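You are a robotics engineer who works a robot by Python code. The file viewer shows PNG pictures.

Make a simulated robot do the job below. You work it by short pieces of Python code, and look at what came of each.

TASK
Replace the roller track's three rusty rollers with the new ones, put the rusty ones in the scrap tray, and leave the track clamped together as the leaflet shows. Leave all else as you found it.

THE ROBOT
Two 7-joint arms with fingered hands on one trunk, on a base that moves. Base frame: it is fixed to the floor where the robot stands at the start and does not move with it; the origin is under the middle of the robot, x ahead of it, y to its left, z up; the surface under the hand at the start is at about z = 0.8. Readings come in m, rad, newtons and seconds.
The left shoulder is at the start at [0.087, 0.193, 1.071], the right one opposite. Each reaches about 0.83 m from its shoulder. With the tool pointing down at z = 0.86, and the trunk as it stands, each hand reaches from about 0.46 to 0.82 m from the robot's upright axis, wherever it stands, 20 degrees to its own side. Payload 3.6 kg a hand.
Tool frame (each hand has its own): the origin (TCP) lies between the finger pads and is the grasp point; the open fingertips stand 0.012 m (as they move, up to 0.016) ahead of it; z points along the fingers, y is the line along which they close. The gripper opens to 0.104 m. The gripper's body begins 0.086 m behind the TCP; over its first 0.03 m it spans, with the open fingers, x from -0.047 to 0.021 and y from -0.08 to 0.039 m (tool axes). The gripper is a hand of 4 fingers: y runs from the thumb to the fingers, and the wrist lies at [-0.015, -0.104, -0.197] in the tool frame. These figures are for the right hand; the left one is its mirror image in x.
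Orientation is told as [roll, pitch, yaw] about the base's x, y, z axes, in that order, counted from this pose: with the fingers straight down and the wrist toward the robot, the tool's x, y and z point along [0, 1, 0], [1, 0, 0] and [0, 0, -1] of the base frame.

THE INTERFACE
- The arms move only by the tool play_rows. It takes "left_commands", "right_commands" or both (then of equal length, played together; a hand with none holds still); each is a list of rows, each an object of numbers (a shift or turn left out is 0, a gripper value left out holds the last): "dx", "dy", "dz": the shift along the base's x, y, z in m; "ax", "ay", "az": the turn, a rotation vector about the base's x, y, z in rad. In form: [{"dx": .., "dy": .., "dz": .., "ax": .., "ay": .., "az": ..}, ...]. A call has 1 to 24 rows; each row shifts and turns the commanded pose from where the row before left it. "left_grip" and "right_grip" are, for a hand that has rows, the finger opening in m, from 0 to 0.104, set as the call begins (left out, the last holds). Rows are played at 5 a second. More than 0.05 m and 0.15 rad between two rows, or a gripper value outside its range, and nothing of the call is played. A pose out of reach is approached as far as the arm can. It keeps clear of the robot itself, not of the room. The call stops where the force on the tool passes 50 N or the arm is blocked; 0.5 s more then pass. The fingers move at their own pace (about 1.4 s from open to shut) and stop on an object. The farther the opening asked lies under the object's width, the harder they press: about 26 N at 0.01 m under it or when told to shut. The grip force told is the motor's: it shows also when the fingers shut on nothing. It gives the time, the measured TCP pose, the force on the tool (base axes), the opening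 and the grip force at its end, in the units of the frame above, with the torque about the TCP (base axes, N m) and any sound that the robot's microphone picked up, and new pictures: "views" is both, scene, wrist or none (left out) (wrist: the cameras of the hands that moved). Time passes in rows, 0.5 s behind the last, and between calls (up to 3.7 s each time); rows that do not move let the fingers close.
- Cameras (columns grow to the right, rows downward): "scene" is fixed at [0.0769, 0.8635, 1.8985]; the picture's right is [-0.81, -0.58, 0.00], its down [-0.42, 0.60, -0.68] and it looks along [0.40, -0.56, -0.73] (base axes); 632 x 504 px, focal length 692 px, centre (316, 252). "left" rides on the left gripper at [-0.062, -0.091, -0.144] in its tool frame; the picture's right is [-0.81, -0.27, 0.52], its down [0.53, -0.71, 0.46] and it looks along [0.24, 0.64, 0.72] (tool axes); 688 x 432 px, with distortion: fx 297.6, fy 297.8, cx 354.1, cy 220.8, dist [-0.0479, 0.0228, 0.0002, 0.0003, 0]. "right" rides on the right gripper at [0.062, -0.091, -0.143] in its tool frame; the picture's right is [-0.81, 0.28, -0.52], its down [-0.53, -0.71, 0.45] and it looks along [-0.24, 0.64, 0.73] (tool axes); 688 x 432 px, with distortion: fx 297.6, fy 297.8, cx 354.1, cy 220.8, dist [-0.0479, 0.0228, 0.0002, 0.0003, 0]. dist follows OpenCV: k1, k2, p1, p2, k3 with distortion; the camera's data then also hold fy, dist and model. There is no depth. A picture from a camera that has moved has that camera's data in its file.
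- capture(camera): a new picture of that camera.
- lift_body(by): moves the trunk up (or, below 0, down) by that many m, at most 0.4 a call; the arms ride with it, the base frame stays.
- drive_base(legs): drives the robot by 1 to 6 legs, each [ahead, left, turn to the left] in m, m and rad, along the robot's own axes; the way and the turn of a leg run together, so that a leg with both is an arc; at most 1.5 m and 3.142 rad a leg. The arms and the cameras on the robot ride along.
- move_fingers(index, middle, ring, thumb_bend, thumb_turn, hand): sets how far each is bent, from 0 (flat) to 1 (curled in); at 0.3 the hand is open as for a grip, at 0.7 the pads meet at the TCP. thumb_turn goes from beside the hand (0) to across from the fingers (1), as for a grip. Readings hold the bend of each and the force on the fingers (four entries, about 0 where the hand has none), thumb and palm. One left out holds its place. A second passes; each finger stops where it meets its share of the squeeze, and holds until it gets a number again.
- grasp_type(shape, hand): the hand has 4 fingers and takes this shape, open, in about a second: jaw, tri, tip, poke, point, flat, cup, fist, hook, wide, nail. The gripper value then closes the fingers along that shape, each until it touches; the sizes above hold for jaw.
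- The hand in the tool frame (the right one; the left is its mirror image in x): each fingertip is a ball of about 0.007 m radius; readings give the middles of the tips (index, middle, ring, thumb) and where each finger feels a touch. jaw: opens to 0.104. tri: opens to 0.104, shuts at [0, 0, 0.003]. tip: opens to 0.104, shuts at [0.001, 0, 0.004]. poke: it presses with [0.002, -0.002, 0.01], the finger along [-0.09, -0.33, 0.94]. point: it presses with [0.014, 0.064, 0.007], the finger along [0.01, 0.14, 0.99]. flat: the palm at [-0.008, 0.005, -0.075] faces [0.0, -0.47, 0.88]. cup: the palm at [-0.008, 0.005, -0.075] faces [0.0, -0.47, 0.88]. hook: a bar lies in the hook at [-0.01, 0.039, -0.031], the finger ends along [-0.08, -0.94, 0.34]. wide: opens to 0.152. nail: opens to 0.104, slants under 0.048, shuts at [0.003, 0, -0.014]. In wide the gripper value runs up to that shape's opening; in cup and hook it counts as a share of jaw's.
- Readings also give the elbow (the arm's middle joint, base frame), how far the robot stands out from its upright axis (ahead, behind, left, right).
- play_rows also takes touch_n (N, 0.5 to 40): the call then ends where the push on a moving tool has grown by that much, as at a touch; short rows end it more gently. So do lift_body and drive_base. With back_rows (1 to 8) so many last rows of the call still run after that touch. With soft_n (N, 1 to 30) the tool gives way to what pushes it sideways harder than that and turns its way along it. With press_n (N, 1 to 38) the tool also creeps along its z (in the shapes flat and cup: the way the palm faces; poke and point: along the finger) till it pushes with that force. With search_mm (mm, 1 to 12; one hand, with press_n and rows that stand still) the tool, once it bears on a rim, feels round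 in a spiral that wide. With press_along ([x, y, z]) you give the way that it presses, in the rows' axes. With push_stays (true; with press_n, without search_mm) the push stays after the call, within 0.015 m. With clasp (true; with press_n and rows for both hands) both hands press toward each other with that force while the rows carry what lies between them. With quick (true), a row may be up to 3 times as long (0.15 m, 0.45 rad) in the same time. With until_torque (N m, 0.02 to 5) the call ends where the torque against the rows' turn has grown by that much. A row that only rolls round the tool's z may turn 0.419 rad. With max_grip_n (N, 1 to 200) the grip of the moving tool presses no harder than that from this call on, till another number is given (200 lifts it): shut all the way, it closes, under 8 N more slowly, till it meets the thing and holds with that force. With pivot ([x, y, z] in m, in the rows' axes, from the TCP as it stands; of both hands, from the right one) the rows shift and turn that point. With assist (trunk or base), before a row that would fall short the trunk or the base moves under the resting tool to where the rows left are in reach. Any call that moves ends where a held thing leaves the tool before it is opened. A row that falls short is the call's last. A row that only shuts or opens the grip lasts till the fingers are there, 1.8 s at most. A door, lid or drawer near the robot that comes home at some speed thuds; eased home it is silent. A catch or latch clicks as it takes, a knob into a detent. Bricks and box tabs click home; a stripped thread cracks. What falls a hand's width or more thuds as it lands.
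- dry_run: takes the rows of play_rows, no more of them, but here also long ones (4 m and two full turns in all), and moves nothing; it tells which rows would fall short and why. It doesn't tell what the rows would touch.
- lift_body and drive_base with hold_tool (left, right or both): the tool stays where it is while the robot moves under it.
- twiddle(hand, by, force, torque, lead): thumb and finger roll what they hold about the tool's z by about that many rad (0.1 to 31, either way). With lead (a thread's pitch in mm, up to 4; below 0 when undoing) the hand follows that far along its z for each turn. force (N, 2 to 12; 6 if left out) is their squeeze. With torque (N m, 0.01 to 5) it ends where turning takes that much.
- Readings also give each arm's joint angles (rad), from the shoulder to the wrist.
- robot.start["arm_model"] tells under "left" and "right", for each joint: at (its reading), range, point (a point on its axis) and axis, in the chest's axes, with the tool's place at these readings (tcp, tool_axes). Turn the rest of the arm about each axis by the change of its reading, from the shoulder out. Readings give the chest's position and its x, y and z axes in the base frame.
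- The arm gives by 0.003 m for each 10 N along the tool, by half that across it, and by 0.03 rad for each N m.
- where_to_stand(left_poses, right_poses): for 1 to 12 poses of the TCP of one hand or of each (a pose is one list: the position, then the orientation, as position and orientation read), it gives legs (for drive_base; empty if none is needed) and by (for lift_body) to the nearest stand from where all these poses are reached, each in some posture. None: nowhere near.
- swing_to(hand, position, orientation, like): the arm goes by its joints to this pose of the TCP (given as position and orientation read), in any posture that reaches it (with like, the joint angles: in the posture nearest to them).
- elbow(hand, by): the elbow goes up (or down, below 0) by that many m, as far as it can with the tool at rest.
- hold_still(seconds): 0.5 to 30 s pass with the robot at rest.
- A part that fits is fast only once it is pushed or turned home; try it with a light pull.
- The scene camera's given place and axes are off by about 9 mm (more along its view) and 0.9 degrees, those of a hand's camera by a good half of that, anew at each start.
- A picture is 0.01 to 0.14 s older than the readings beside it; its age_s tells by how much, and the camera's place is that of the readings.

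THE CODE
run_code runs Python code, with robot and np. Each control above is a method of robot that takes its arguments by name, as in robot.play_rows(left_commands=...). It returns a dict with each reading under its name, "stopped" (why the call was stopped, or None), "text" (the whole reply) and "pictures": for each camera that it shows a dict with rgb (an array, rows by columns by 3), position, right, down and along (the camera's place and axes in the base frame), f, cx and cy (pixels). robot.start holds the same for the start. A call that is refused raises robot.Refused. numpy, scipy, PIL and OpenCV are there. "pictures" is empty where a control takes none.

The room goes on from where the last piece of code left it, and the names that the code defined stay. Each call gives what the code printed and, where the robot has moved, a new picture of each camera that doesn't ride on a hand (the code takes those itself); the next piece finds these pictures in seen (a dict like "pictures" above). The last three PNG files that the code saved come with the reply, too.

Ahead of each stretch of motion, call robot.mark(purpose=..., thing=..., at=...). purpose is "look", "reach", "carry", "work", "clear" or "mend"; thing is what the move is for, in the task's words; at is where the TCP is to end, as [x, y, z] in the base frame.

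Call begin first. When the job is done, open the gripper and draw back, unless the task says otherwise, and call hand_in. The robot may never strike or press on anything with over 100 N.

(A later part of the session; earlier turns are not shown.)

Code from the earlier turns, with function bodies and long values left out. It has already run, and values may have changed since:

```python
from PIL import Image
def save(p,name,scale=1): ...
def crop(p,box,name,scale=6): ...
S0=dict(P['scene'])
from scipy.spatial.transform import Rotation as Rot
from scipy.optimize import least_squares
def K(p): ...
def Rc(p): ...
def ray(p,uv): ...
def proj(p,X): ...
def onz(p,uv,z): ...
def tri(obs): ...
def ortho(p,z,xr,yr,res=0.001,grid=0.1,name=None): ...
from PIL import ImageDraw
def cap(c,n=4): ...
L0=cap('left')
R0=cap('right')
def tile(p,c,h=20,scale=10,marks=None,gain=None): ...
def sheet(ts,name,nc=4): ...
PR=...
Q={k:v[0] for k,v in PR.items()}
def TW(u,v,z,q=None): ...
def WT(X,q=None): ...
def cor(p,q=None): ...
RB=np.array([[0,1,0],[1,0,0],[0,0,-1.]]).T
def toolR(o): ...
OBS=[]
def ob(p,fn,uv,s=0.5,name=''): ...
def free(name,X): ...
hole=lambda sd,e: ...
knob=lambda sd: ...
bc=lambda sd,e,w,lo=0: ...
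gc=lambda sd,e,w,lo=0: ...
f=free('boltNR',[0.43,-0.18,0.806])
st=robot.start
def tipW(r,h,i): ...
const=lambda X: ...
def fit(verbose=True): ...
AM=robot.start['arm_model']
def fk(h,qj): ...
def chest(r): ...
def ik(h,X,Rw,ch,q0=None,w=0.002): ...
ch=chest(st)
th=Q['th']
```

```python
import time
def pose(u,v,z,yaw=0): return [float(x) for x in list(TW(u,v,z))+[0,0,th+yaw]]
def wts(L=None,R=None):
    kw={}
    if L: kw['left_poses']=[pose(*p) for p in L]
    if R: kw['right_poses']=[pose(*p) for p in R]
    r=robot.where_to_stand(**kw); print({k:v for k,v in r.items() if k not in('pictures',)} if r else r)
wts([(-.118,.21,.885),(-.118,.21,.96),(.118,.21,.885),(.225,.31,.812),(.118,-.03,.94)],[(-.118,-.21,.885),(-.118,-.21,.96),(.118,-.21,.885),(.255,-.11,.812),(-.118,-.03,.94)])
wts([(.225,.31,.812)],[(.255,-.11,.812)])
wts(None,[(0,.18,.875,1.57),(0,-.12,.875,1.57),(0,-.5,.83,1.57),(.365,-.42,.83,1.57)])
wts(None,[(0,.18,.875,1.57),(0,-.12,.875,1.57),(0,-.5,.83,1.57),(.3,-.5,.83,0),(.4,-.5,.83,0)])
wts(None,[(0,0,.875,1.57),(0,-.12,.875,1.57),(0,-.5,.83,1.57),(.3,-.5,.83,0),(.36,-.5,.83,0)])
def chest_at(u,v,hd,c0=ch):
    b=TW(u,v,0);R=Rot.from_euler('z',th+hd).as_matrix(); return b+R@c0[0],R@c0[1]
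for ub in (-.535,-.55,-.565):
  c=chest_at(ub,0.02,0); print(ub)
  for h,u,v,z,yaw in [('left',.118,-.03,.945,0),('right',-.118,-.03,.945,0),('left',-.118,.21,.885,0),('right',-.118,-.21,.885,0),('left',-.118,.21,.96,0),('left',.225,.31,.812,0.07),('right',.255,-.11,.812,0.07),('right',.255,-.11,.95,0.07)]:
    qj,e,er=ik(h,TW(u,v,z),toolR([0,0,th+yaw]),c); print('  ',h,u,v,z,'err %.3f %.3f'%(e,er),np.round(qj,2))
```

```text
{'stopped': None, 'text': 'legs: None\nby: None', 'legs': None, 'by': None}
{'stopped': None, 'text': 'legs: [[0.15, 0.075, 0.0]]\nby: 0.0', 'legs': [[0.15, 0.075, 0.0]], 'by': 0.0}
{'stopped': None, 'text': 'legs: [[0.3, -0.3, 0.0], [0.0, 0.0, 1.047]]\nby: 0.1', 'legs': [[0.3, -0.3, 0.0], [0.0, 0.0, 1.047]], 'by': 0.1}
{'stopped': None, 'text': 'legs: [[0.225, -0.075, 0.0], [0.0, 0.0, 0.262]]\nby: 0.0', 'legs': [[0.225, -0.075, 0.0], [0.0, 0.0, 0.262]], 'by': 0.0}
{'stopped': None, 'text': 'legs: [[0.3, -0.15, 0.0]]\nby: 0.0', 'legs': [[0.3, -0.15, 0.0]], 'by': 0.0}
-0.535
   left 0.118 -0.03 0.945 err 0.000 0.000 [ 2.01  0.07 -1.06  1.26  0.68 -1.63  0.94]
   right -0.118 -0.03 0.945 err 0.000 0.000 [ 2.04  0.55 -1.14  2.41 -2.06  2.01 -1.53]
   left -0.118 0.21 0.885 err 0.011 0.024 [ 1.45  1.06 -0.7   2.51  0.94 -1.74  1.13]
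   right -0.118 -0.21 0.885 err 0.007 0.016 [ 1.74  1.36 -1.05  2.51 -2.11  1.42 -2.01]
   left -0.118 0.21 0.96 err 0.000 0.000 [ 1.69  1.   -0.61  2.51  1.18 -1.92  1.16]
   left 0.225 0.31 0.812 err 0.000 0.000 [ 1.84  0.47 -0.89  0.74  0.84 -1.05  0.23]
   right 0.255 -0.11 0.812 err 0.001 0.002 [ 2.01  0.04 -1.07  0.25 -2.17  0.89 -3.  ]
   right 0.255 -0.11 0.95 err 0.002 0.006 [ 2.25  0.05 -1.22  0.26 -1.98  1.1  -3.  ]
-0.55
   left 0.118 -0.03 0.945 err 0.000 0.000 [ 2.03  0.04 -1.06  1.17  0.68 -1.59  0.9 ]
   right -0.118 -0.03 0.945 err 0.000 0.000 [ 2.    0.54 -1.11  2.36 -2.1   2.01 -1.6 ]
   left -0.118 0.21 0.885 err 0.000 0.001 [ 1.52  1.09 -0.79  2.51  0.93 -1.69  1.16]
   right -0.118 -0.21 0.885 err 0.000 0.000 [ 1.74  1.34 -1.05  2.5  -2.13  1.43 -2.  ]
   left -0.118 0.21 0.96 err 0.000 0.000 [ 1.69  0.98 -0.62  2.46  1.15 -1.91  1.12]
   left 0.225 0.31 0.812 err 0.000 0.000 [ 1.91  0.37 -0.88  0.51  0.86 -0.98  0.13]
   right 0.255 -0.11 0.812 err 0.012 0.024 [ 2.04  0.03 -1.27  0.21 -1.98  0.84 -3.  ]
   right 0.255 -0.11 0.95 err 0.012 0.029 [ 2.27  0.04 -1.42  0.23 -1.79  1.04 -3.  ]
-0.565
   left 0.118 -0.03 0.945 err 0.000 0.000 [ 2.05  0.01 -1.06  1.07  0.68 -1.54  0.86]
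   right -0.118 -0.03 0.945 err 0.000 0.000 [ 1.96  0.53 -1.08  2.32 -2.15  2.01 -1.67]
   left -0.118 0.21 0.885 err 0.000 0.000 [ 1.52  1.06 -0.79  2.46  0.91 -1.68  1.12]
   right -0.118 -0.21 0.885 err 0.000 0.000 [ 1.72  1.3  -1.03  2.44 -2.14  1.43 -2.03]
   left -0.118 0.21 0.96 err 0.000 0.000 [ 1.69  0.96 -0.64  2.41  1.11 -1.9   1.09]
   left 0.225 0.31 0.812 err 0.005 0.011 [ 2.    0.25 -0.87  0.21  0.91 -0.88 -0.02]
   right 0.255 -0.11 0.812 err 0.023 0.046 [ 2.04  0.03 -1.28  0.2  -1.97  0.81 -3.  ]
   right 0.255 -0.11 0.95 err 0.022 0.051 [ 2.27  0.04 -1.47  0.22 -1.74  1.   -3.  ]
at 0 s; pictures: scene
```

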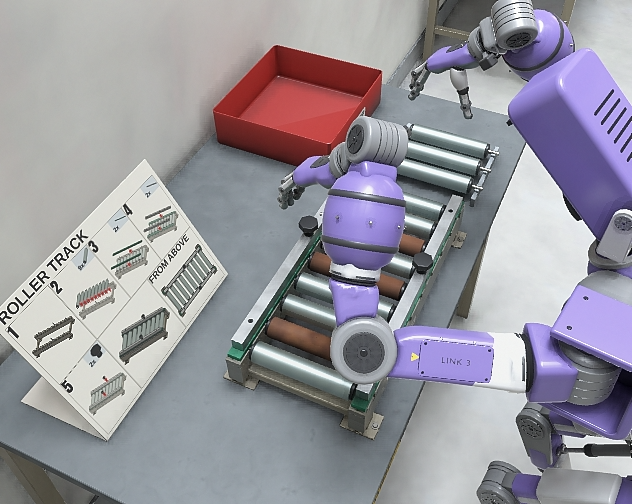

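```python
p0=np.array(st['right_position'])
for X in [(0.78,-.15,.812),(0.80,-.15,.812),(0.82,-.15,.812),(0.85,-.15,.812),(0.88,-.15,.812),(0.92,-.15,.812),(0.96,-.15,.812),(0.44,-.21,.885),(0.42,-.21,.885),(0.40,-.21,.885),(0.37,-.21,.885),(0.34,-.21,.885)]:
    d=np.array(X)-p0
    r=robot.dry_run(right_commands=[dict(dx=d[0],dy=d[1],dz=d[2])]); print(X,r['text'])
```

```text
(0.78, -0.15, 0.812) every row is in reach
right fingertips at the last pose, as now bent (base frame): [[0.839, -0.145, 0.809], [0.84, -0.162, 0.808], [0.84, -0.179, 0.812], [0.722, -0.151, 0.81]]
(0.8, -0.15, 0.812) right hand would fall short: row 1 (row 1: the arm is stretched; short by 0.016 m and 0.0 rad; the last pose is in reach with the trunk moved by -0.05 m; with assist the robot looks for a place from which the rows are in reach)
right fingertips at the last pose, as now bent (base frame): [[0.859, -0.145, 0.809], [0.86, -0.162, 0.808], [0.86, -0.179, 0.812], [0.742, -0.151, 0.81]]
(0.82, -0.15, 0.812) right hand would fall short: row 1 (row 1: the arm is stretched; short by 0.043 m and 0.0 rad; the last pose is in reach with the trunk moved by -0.15 m; with assist the robot looks for a place from which the rows are in reach)
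right fingertips at the last pose, as now bent (base frame): [[0.879, -0.145, 0.809], [0.88, -0.162, 0.808], [0.88, -0.179, 0.812], [0.762, -0.151, 0.81]]
(0.85, -0.15, 0.812) right hand would fall short: row 1 (row 1: joint 7 at its end (1 is at the shoulder); short by 0.078 m and 0.0 rad; no clear posture reaches the last pose from here; it does with the base 0.1 m ahead and 0.0 to the left and the trunk moved by -0.15; with assist the robot looks for a place from which the rows are in reach)
right fingertips at the last pose, as now bent (base frame): [[0.909, -0.145, 0.809], [0.91, -0.162, 0.808], [0.91, -0.179, 0.812], [0.792, -0.151, 0.81]]
(0.88, -0.15, 0.812) right hand would fall short: row 1 (row 1: joint 7 at its end (1 is at the shoulder); short by 0.114 m and 0.0 rad; no clear posture reaches the last pose from here; it does with the base 0.2 m ahead and 0.0 to the left; with assist the robot looks for a place from which the rows are in reach)
right fingertips at the last pose, as now bent (base frame): [[0.939, -0.145, 0.809], [0.94, -0.162, 0.808], [0.94, -0.179, 0.812], [0.822, -0.151, 0.81]]
(0.92, -0.15, 0.812) right hand would fall short: row 1 (row 1: joint 7 at its end (1 is at the shoulder); short by 0.159 m and 0.0 rad; no clear posture reaches the last pose from here; it does with the base 0.2 m ahead and 0.0 to the left; with assist the robot looks for a place from which the rows are in reach)
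right fingertips at the last pose, as now bent (base frame): [[0.979, -0.145, 0.809], [0.98, -0.162, 0.808], [0.98, -0.179, 0.812], [0.862, -0.151, 0.81]]
(0.96, -0.15, 0.812) right hand would fall short: row 1 (row 1: joint 7 at its end (1 is at the shoulder); short by 0.204 m and 0.0 rad; no clear posture reaches the last pose from here; it does with the base 0.2 m ahead and 0.0 to the left and the trunk moved by -0.15; with assist the robot looks for a place from which the rows are in reach)
right fingertips at the last pose, as now bent (base frame): [[1.019, -0.145, 0.809], [1.02, -0.162, 0.808], [1.02, -0.179, 0.812], [0.902, -0.151, 0.81]]
(0.44, -0.21, 0.885) every row is in reach
right fingertips at the last pose, as now bent (base frame): [[0.499, -0.205, 0.882], [0.5, -0.222, 0.881], [0.5, -0.239, 0.885], [0.382, -0.211, 0.883]]
(0.42, -0.21, 0.885) right hand would fall short: row 1 (row 1: joint 4 at its end (1 is at the shoulder); short by 0.022 m and 0.0 rad; the last pose is in reach with the trunk moved by 0.05 m; with assist the robot looks for a place from which the rows are in reach)
right fingertips at the last pose, as now bent (base frame): [[0.479, -0.205, 0.882], [0.48, -0.222, 0.881], [0.48, -0.239, 0.885], [0.362, -0.211, 0.883]]
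(0.4, -0.21, 0.885) right hand would fall short: row 1 (row 1: joint 4 at its end (1 is at the shoulder); short by 0.053 m and 0.0 rad; the last pose is in reach with the trunk moved by 0.1 m; with assist the robot looks for a place from which the rows are in reach)
right fingertips at the last pose, as now bent (base frame): [[0.459, -0.205, 0.882], [0.46, -0.222, 0.881], [0.46, -0.239, 0.885], [0.342, -0.211, 0.883]]
(0.37, -0.21, 0.885) right hand would fall short: row 1 (row 1: joint 4 at its end (1 is at the shoulder); short by 0.087 m and 0.0 rad; the last pose is in reach with the trunk moved by 0.15 m; with assist the robot looks for a place from which the rows are in reach)
right fingertips at the last pose, as now bent (base frame): [[0.429, -0.205, 0.882], [0.43, -0.222, 0.881], [0.43, -0.239, 0.885], [0.312, -0.211, 0.883]]
(0.34, -0.21, 0.885) right hand would fall short: row 1 (row 1: joint 4 at its end (1 is at the shoulder); short by 0.111 m and 0.0 rad; the last pose is in reach with the trunk moved by -0.2 m; with assist the robot looks for a place from which the rows are in reach)
right fingertips at the last pose, as now bent (base frame): [[0.399, -0.205, 0.882], [0.4, -0.222, 0.881], [0.4, -0.239, 0.885], [0.282, -0.211, 0.883]]
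at 0 s; pictures: scene
```

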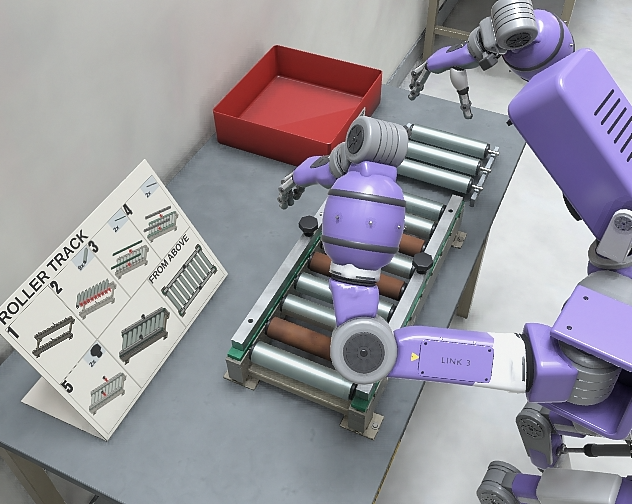

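```python
ST=dict(robot.start)
def upd(r):
    for k,v in r.items():
        if k not in('pictures','text'): ST[k]=v
    return r
def show(r,hs=('left','right'),full=False):
    print('t',r.get('clock'),'stopped:',r.get('stopped'))
    for h in hs:
        if h+'_position' in r:
            o=np.array(r[h+'_orientation'])-[0,0,Q['th']]
            print(' ',h,'uvz',WT(r[h+'_position']),'ori',o,'F',r[h+'_force'],'T',r[h+'_wrist_torque'],'w',r[h+'_gripper_width'],'gf',r[h+'_grip_force'],'ff',r[h+'_finger forces'])
    known=('clock','left_','right_','trunk travel','robot x','stands out','chest ')
    for l in r['text'].split('\n'):
        if full or not l.startswith(known): print('  |',l)
def drive_to(u,v,hd=0,**kw):
    x,y,a=ST['robot x, y, heading']; d=TW(u,v,0)[:2]-[x,y]; da=Q['th']+hd-a
    m=a+da/2; k=1 if abs(da)<1e-3 else (da/2)/np.sin(da/2)
    leg=[k*(np.cos(m)*d[0]+np.sin(m)*d[1]),k*(-np.sin(m)*d[0]+np.cos(m)*d[1]),da]
    r=upd(robot.drive_base(legs=[[float(x) for x in leg]],**kw)); b=r['robot x, y, heading']
    print('base uv',WT([b[0],b[1],0])[:2],'hd',b[2]-Q['th']); return r
def mark(p,t,X): robot.mark(purpose=p,thing=t,at=[float(x) for x in X])
mark('reach','far clamp knob',TW(Q['W'],Q['vk'],0.944))
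r=drive_to(-0.495,0.03); show(r)
r=upd(robot.grasp_type(shape='tip',hand='left')); show(r,full=True)
```

```text
base uv [-0.4954  0.0297] hd 0.005515710675252111
t 1.4 stopped: None
  left uvz [0.0612 0.1987 1.0909] ori [-0.001  -0.001   0.0035] F [-0.3, -0.1, 0.8] T [-0.04, -0.01, -0.04] w 0.1036 gf 0.1 ff [0.1, 0.1, 0.1, 0.1, 0.1, 0.1]
  right uvz [ 0.0304 -0.1558  1.1135] ori [0.001  0.     0.0015] F [0.1, -0.6, -0.3] T [-0.02, -0.01, 0.0] w 0.1036 gf 0.0 ff [0.0, 0.0, 0.0, 0.1, 0.1, 0.1]
t 2.3 stopped: None
  left uvz [0.061  0.1988 1.0913] ori [-0.001  -0.001   0.0045] F [-0.6, 0.3, -0.3] T [0.01, 0.02, 0.02] w 0.0979 gf 0.0 ff [0.0, 0.0, 0.0, 0.0, 0.0, 0.0]
  right uvz [ 0.0303 -0.1558  1.1136] ori [ 0.001  -0.001   0.0015] F [-0.1, 0.2, 0.5] T [-0.01, 0.02, 0.01] w 0.1036 gf 0.0 ff [0.0, 0.0, 0.1, 0.1, 0.0, 0.1]
  | clock: 2.3
  | left_position: [0.553, 0.3008, 1.0913]
  | left_orientation: [-0.001, -0.001, 0.176]
  | left_force: [-0.6, 0.3, -0.3]
  | left_wrist_torque: [0.01, 0.02, 0.02]
  | left_gripper_width: 0.0979
  | left_grip_force: 0.0
  | left_shape: tip
  | left_bend: [0.31, 0.9, 0.92, 0.3, 0.97]
  | left_finger forces: [0.0, 0.0, 0.0, 0.0, 0.0, 0.0]
  | left_fingertips: [[-0.0002, 0.0579, 0.0027], [0.0099, -0.004, -0.0432], [0.0249, -0.008, -0.0503], [0.0001, -0.0589, 0.0017]]
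  | left_joint angles: [2.115, 0.606, -0.726, 1.765, 1.044, -2.011, 0.796]
  | left_elbow: [0.3221, 0.4533, 1.0769]
  | right_position: [0.5833, -0.0538, 1.1136]
  | right_orientation: [0.001, -0.001, 0.173]
  | right_force: [-0.1, 0.2, 0.5]
  | right_wrist_torque: [-0.01, 0.02, 0.01]
  | right_gripper_width: 0.1036
  | right_grip_force: 0.0
  | right_shape: jaw
  | right_bend: [0.3, 0.3, 0.3, 0.3, 0.97]
  | right_finger forces: [0.0, 0.0, 0.1, 0.1, 0.0, 0.1]
  | right_fingertips: [[0.0057, 0.0581, 0.0024], [-0.011, 0.0588, 0.0048], [-0.0288, 0.0592, -0.0008], [0.0003, -0.0589, 0.0014]]
  | right_joint angles: [2.238, 0.745, -0.817, 1.833, -1.915, 1.979, -2.285]
  | right_elbow: [0.4226, -0.287, 1.1085]
  | trunk travel left (down, up): [-0.3, 0.236]
  | robot x, y, heading: [0.0338, 0.0395, 0.177]
  | stands out: [0.625, 0.284, 0.432, 0.467]
  | chest position: [0.1022, 0.0531, 1.0813]
  | chest axes: [[0.8142, 0.1425, -0.5628], [-0.1724, 0.985, 0.0], [0.5544, 0.097, 0.8266]]
at 2 s; pictures: scene
```

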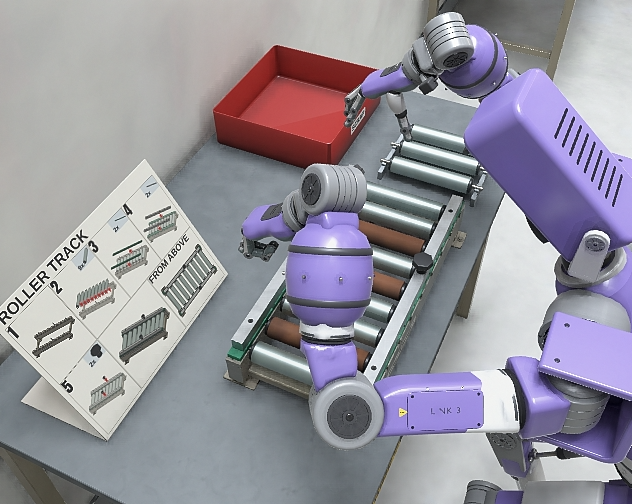

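```python
L1=cap('left');R1=cap('right');S1=cap('scene'); st1=dict(ST)
save(L1,'a.png',2);save(R1,'b.png',2)
def curpose(h): return np.array(ST[h+'_position']),toolR(ST[h+'_orientation'])
def ORI(yaw=0,roll=0,pitch=0):
    # yaw relative to track; roll about track u, pitch about track v
    return Rot.from_euler('z',Q['th']).as_matrix()@Rot.from_euler('xyz',[roll,pitch,0]).as_matrix()@Rot.from_euler('z',yaw).as_matrix()@RB
from scipy.spatial.transform import Slerp
def dense(p0,R0_,ways,rad=0.04):
    # ways: list of (pos,R or None); returns dense poses with rounded corners
    Ps=[np.array(p0)]+[np.array(w[0],float) for w in ways]; Rs=[R0_]
    for w in ways: Rs.append(Rs[-1] if w[1] is None else w[1])
    n=len(Ps); sl=Slerp(np.arange(n),Rot.from_matrix(np.array(Rs)))
    L=[max(np.linalg.norm(Ps[i+1]-Ps[i]),1e-6) for i in range(n-1)]
    lin=lambda s:(lambda i:Ps[i]+(s-i)*(Ps[i+1]-Ps[i]))(min(int(s),n-2))
    s=np.linspace(0,n-1,(n-1)*200+1); out=np.array([lin(x) for x in s])
    for i in range(1,n-1):
        rr=ways[i-1][2] if len(ways[i-1])>2 else rad
        a=min(rr/L[i-1],0.5); b=min(rr/L[i],0.5)
        if rr<=0: continue
        m=(s>=i-a)&(s<=i+b); t=np.where(s[m]<i,0.5*(s[m]-(i-a))/a,0.5+0.5*(s[m]-i)/b)[:,None]
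        out[m]=(1-t)**2*lin(i-a)+2*t*(1-t)*Ps[i]+t**2*lin(i+b)
    return out,sl(s)
def plan(left=None,right=None,step=0.04,astep=0.12,rad=0.04,nmin=1,ease=True,frm=None):
    D={h:dense(*((frm or {}).get(h) or curpose(h)),w,rad) for h,w in (('left',left),('right',right)) if w}
    same=len({len(d[0]) for d in D.values()})==1
    C={}
    for h,(p,R) in D.items():
        C[h]=np.maximum(np.linalg.norm(np.diff(p,axis=0),axis=1)/step,(R[1:]*R[:-1].inv()).magnitude()/astep)+1e-9
    if same:
        c=np.max(list(C.values()),0); C={h:c for h in C}
    tot=max(c.sum() for c in C.values())
    e=1.5 if (ease and tot>0.5) else 0
    n=max(nmin,int(np.ceil(tot+e)))
    w=np.ones(n)
    if e and n>=4: w[0]=w[-1]=0.4; w[1]=w[-2]=0.85
    elif e and n==3: w[0]=w[-1]=0.7
    f=np.r_[0,np.cumsum(w)]/w.sum(); rows={}
    for h,(p,R) in D.items():
        cs=np.r_[0,np.cumsum(C[h])]; x=np.interp(f*cs[-1],cs,np.arange(len(p)))
        pp=np.array([np.interp(x,np.arange(len(p)),p[:,k]) for k in range(3)]).T
        RR=Slerp(np.arange(len(p)),R)(x); rv=(RR[1:]*RR[:-1].inv()).as_rotvec(); dp=np.diff(pp,axis=0)
        rows[h+'_commands']=[dict(zip(['dx','dy','dz','ax','ay','az'],map(float,np.r_[a,b]))) for a,b in zip(dp,rv)]
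    return rows
def dry(**kw):
    rows=plan(**kw); r=robot.dry_run(**rows); print(len(list(rows.values())[0]),'rows:',r['text'].split('\n')[0] if 'every row' in r['text'] else r['text']); return rows
def go(left=None,right=None,step=0.04,astep=0.12,rad=0.04,nmin=1,ease=True,still=0,quiet=False,**kw):
    rows=plan(left,right,step,astep,rad,nmin,ease)
    for k in rows: rows[k]+=[{'dx':0.}]*still
    r=upd(robot.play_rows(**rows,**kw))
    if not quiet: show(r,[k[:-9] for k in rows])
    return r
_=dry(left=[(TW(0.118,-0.03,1.0),ORI())],right=[(TW(0.118,-0.28,1.02),ORI())])
_=dry(left=[(TW(0.118,-0.03,0.944),ORI())])
```

```text
8 rows: every row is in reach
9 rows: every row is in reach
at 9 s; pictures: scene, a.png, b.png
```

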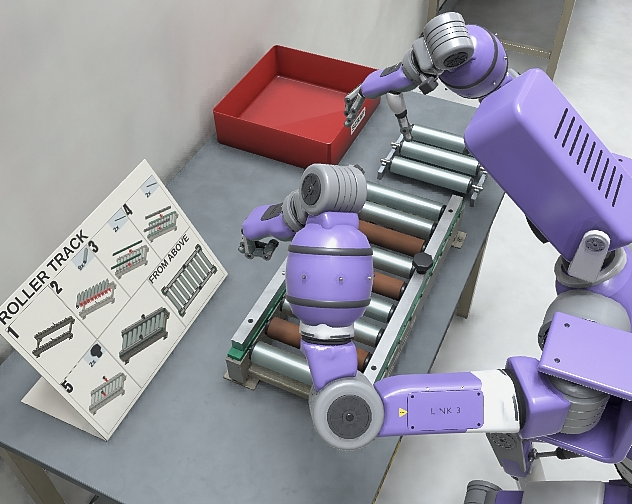

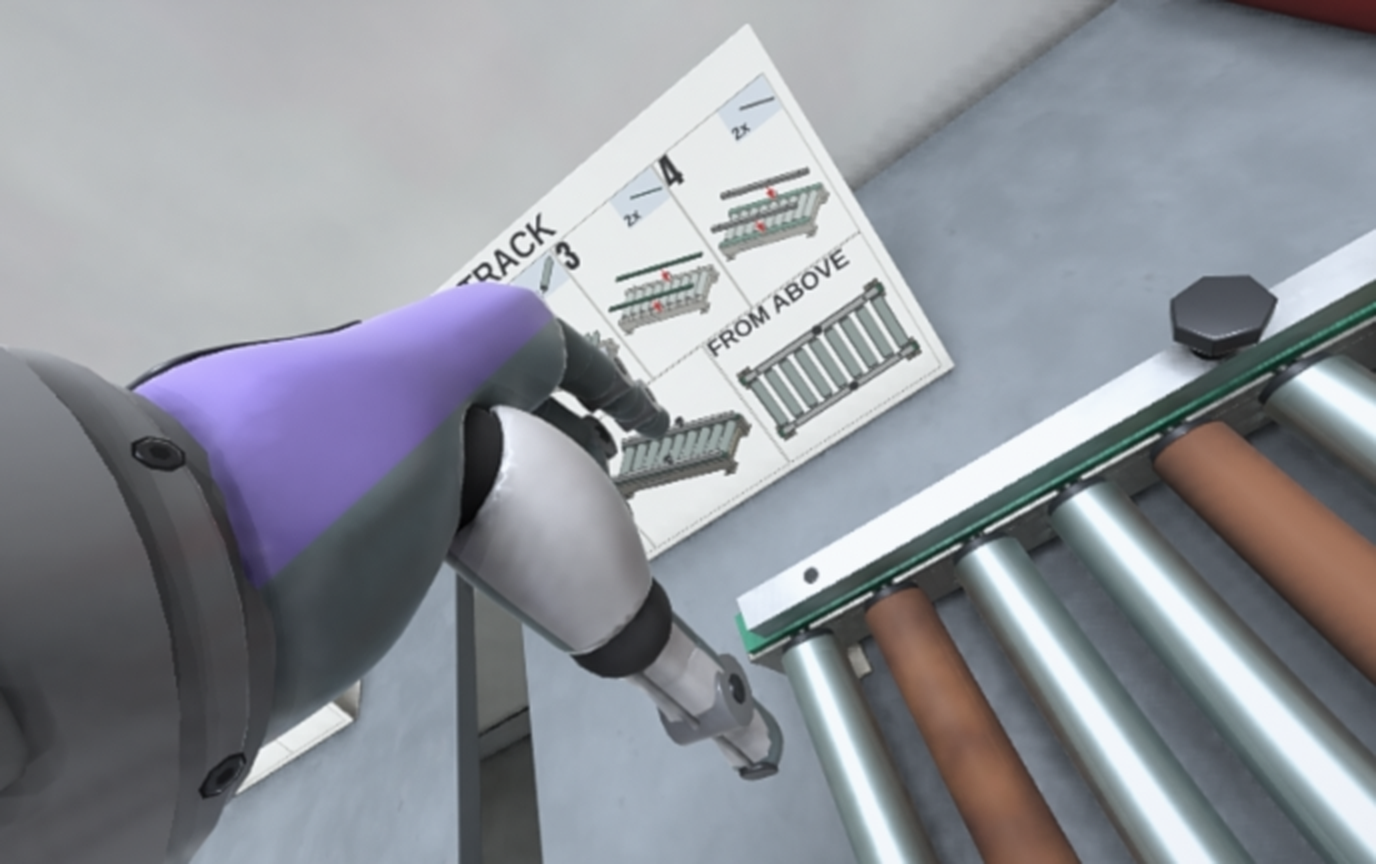

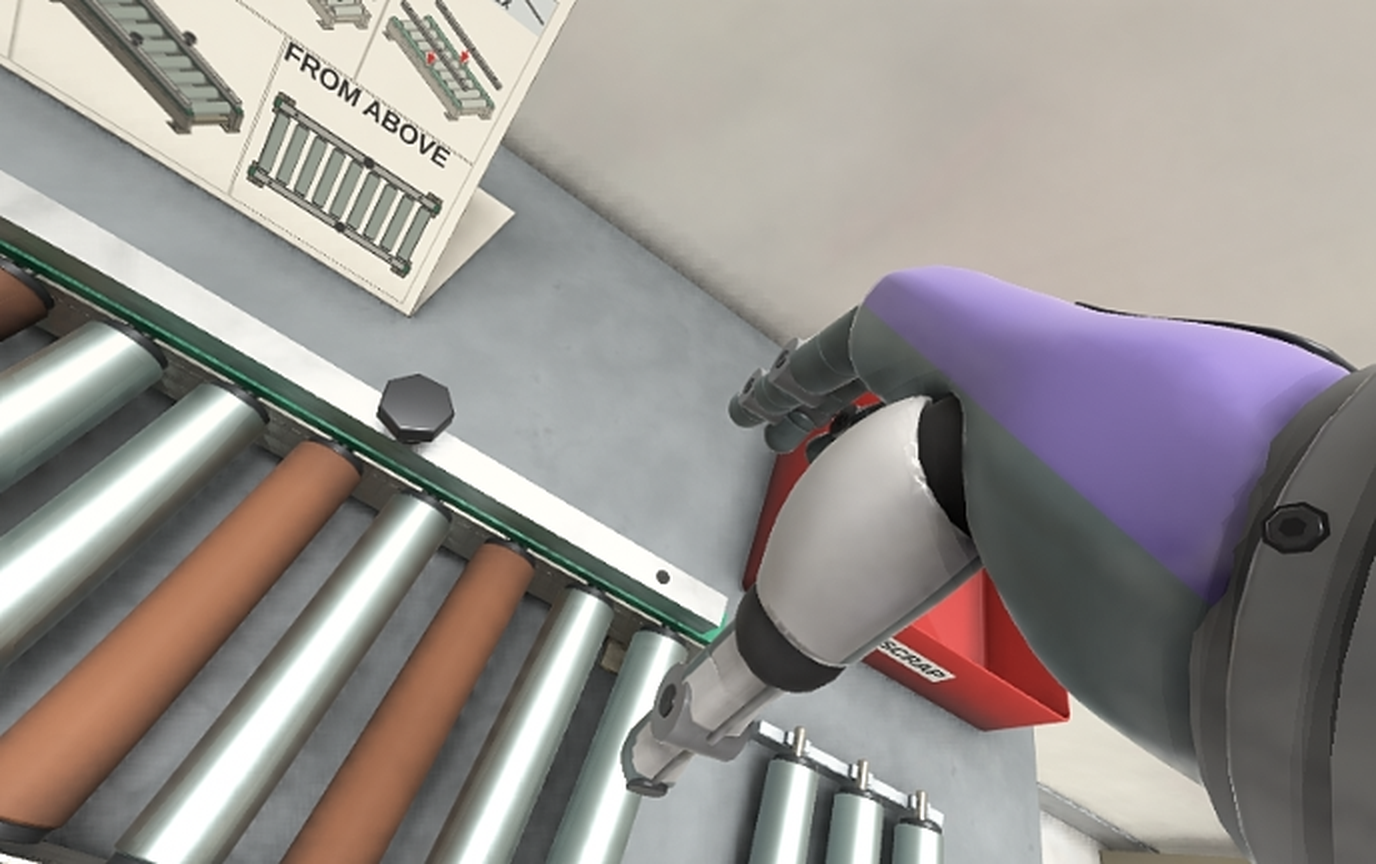

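```python
mark('reach','far clamp knob',TW(Q['W'],Q['vk'],0.944))
r=go(left=[(TW(0.118,-0.03,0.985),ORI())],right=[(TW(0.118,-0.28,1.02),ORI())],left_grip=0.06)
print(r['left_fingertips'],r['chest position'])
L2=cap('left',2);R2=cap('right',2);st2=dict(ST)
save(L2,'a.png',2);save(R2,'b.png',2)
```

```text
t 10.9 stopped: None
  left uvz [ 0.1179 -0.0299  0.9836] ori [0.001  0.001  0.0045] F [0.0, 0.7, 0.2] T [0.01, 0.0, -0.01] w 0.0586 gf 0.1 ff [0.0, 0.0, 0.1, 0.0, 0.0, 0.0]
  right uvz [ 0.1168 -0.2811  1.021 ] ori [0.001  0.     0.0015] F [-0.9, 0.0, 0.2] T [0.0, 0.01, -0.01] w 0.1036 gf 0.0 ff [0.0, 0.0, 0.0, 0.0, 0.0, 0.1]
  | left joints allow a turn about the tool's z of: [1.745, -1.047]
  | right joints allow a turn about the tool's z of: [2.094, -0.175]
[[-0.0003, 0.037, 0.0037], [0.0088, -0.0042, -0.0463], [0.0255, -0.0072, -0.0553], [-0.0006, -0.038, 0.003]] [0.1029, 0.054, 1.0803]
at 11 s; pictures: scene, a.png, b.png
```

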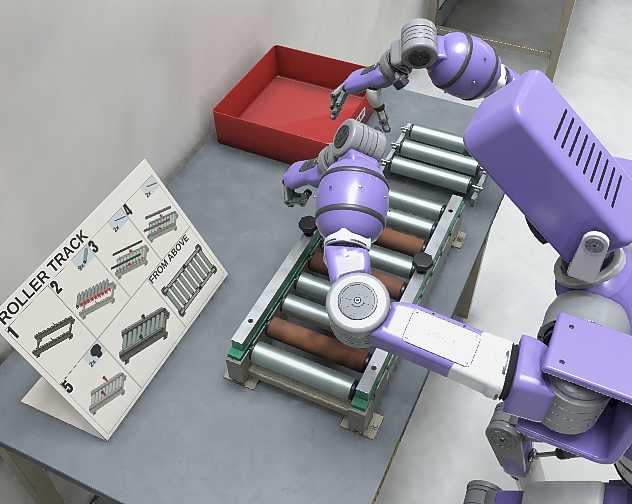

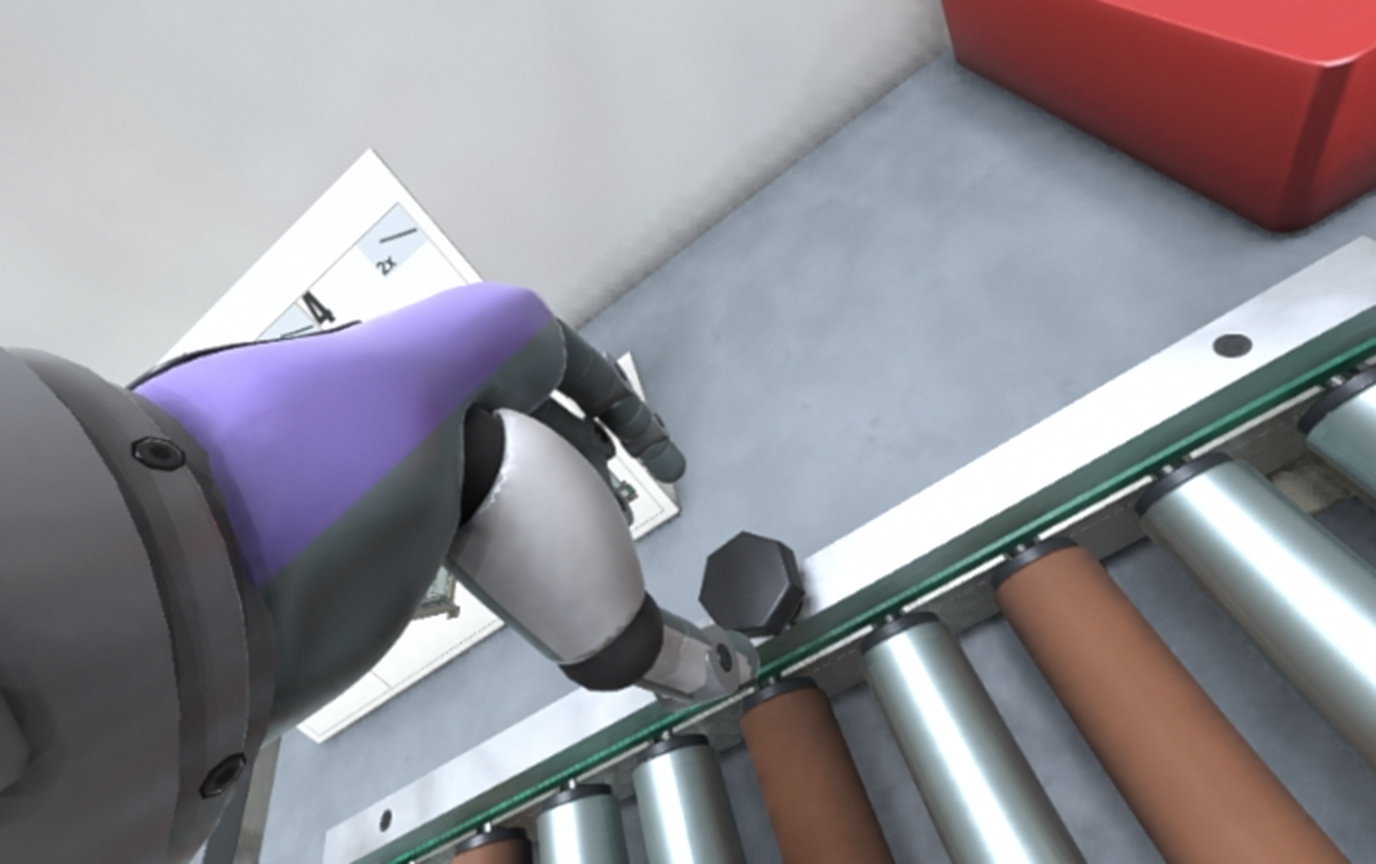

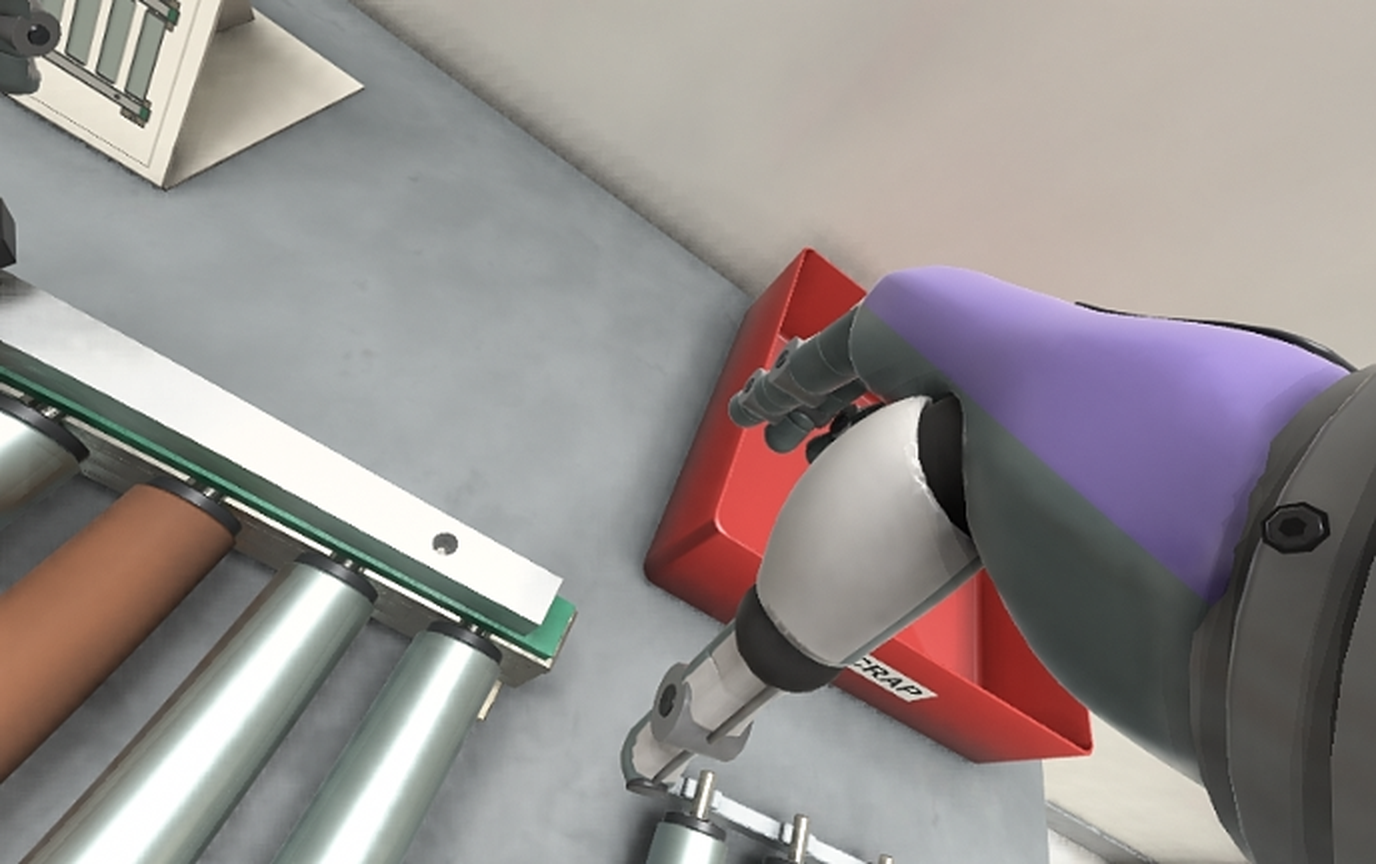

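```python
def chk(items,name,h=20,scale=10,nc=4):
    ts=[]
    for p,fn in items:
        X=fn(Q) if callable(fn) else fn
        uv=proj(cor(p),X); c=np.atleast_2d(uv).mean(0); ts.append(tile(p,c,h,scale,marks=uv)); print(p['cam'],np.round(c,1))
    sheet(ts,name,nc)
lf=lambda n:free('leaf'+n,None)
PR.update({'leafT0':(0.93,0.2),'leafT1':(0.218,0.2),'leafT2':(1.06,0.2)});Q.update(dict(zip(['leafT0','leafT1','leafT2'],TW(0.4189,0.0531,1.0625))))
chk([(L1,hole(1,1)),(L1,bc(1,1,1)),(L1,lf('A')),(L1,lf('T')),(R1,hole(1,-1)),(R1,knob(1)),(R1,lf('A')),(R1,lf('C')),(R1,bc(1,-1,1)),(L0,lf('T')),(S0,lf('T')),(L2,lf('T'))],'a.png')
chk([(L2,hole(1,1)),(L2,hole(1,-1)),(L2,bc(1,-1,1)),(L2,lf('A')),(L2,lf('B')),(L2,tipW(st2,'left',0)),(R2,hole(1,-1)),(R2,bc(1,-1,1)),(R2,bc(1,-1,-1)),(R2,gc(1,-1,-1)),(R2,lf('A')),(R2,lf('C'))],'b.png')
chk([(L2,knob(1)),(L1,knob(1))],'c.png',h=36,scale=10)
```

```text
left [407.1 286.4]
left [369.7 298.1]
left [478.3 182.4]
left [375.9  10.8]
right [332.2 288.7]
right [209.7 201.4]
right [205.7 158.5]
right [258.8 106.8]
right [364.9 299.2]
left [266.4  97.6]
scene [145.  159.3]
left [184.6  74.1]
left [191.3 411.3]
left [615.9 172.6]
left [680.7 117.9]
left [339.4 255.6]
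left [157.4 372.9]
left [332.5 232.4]
right [224.6 273.1]
right [283.9 291.1]
right [272.5 314.1]
right [277.7 329.4]
right [82.5 94.4]
right [183.1  43.3]
left [371.5 290.6]
left [611.6 152.1]
at 11 s; pictures: a.png, b.png, c.png
```

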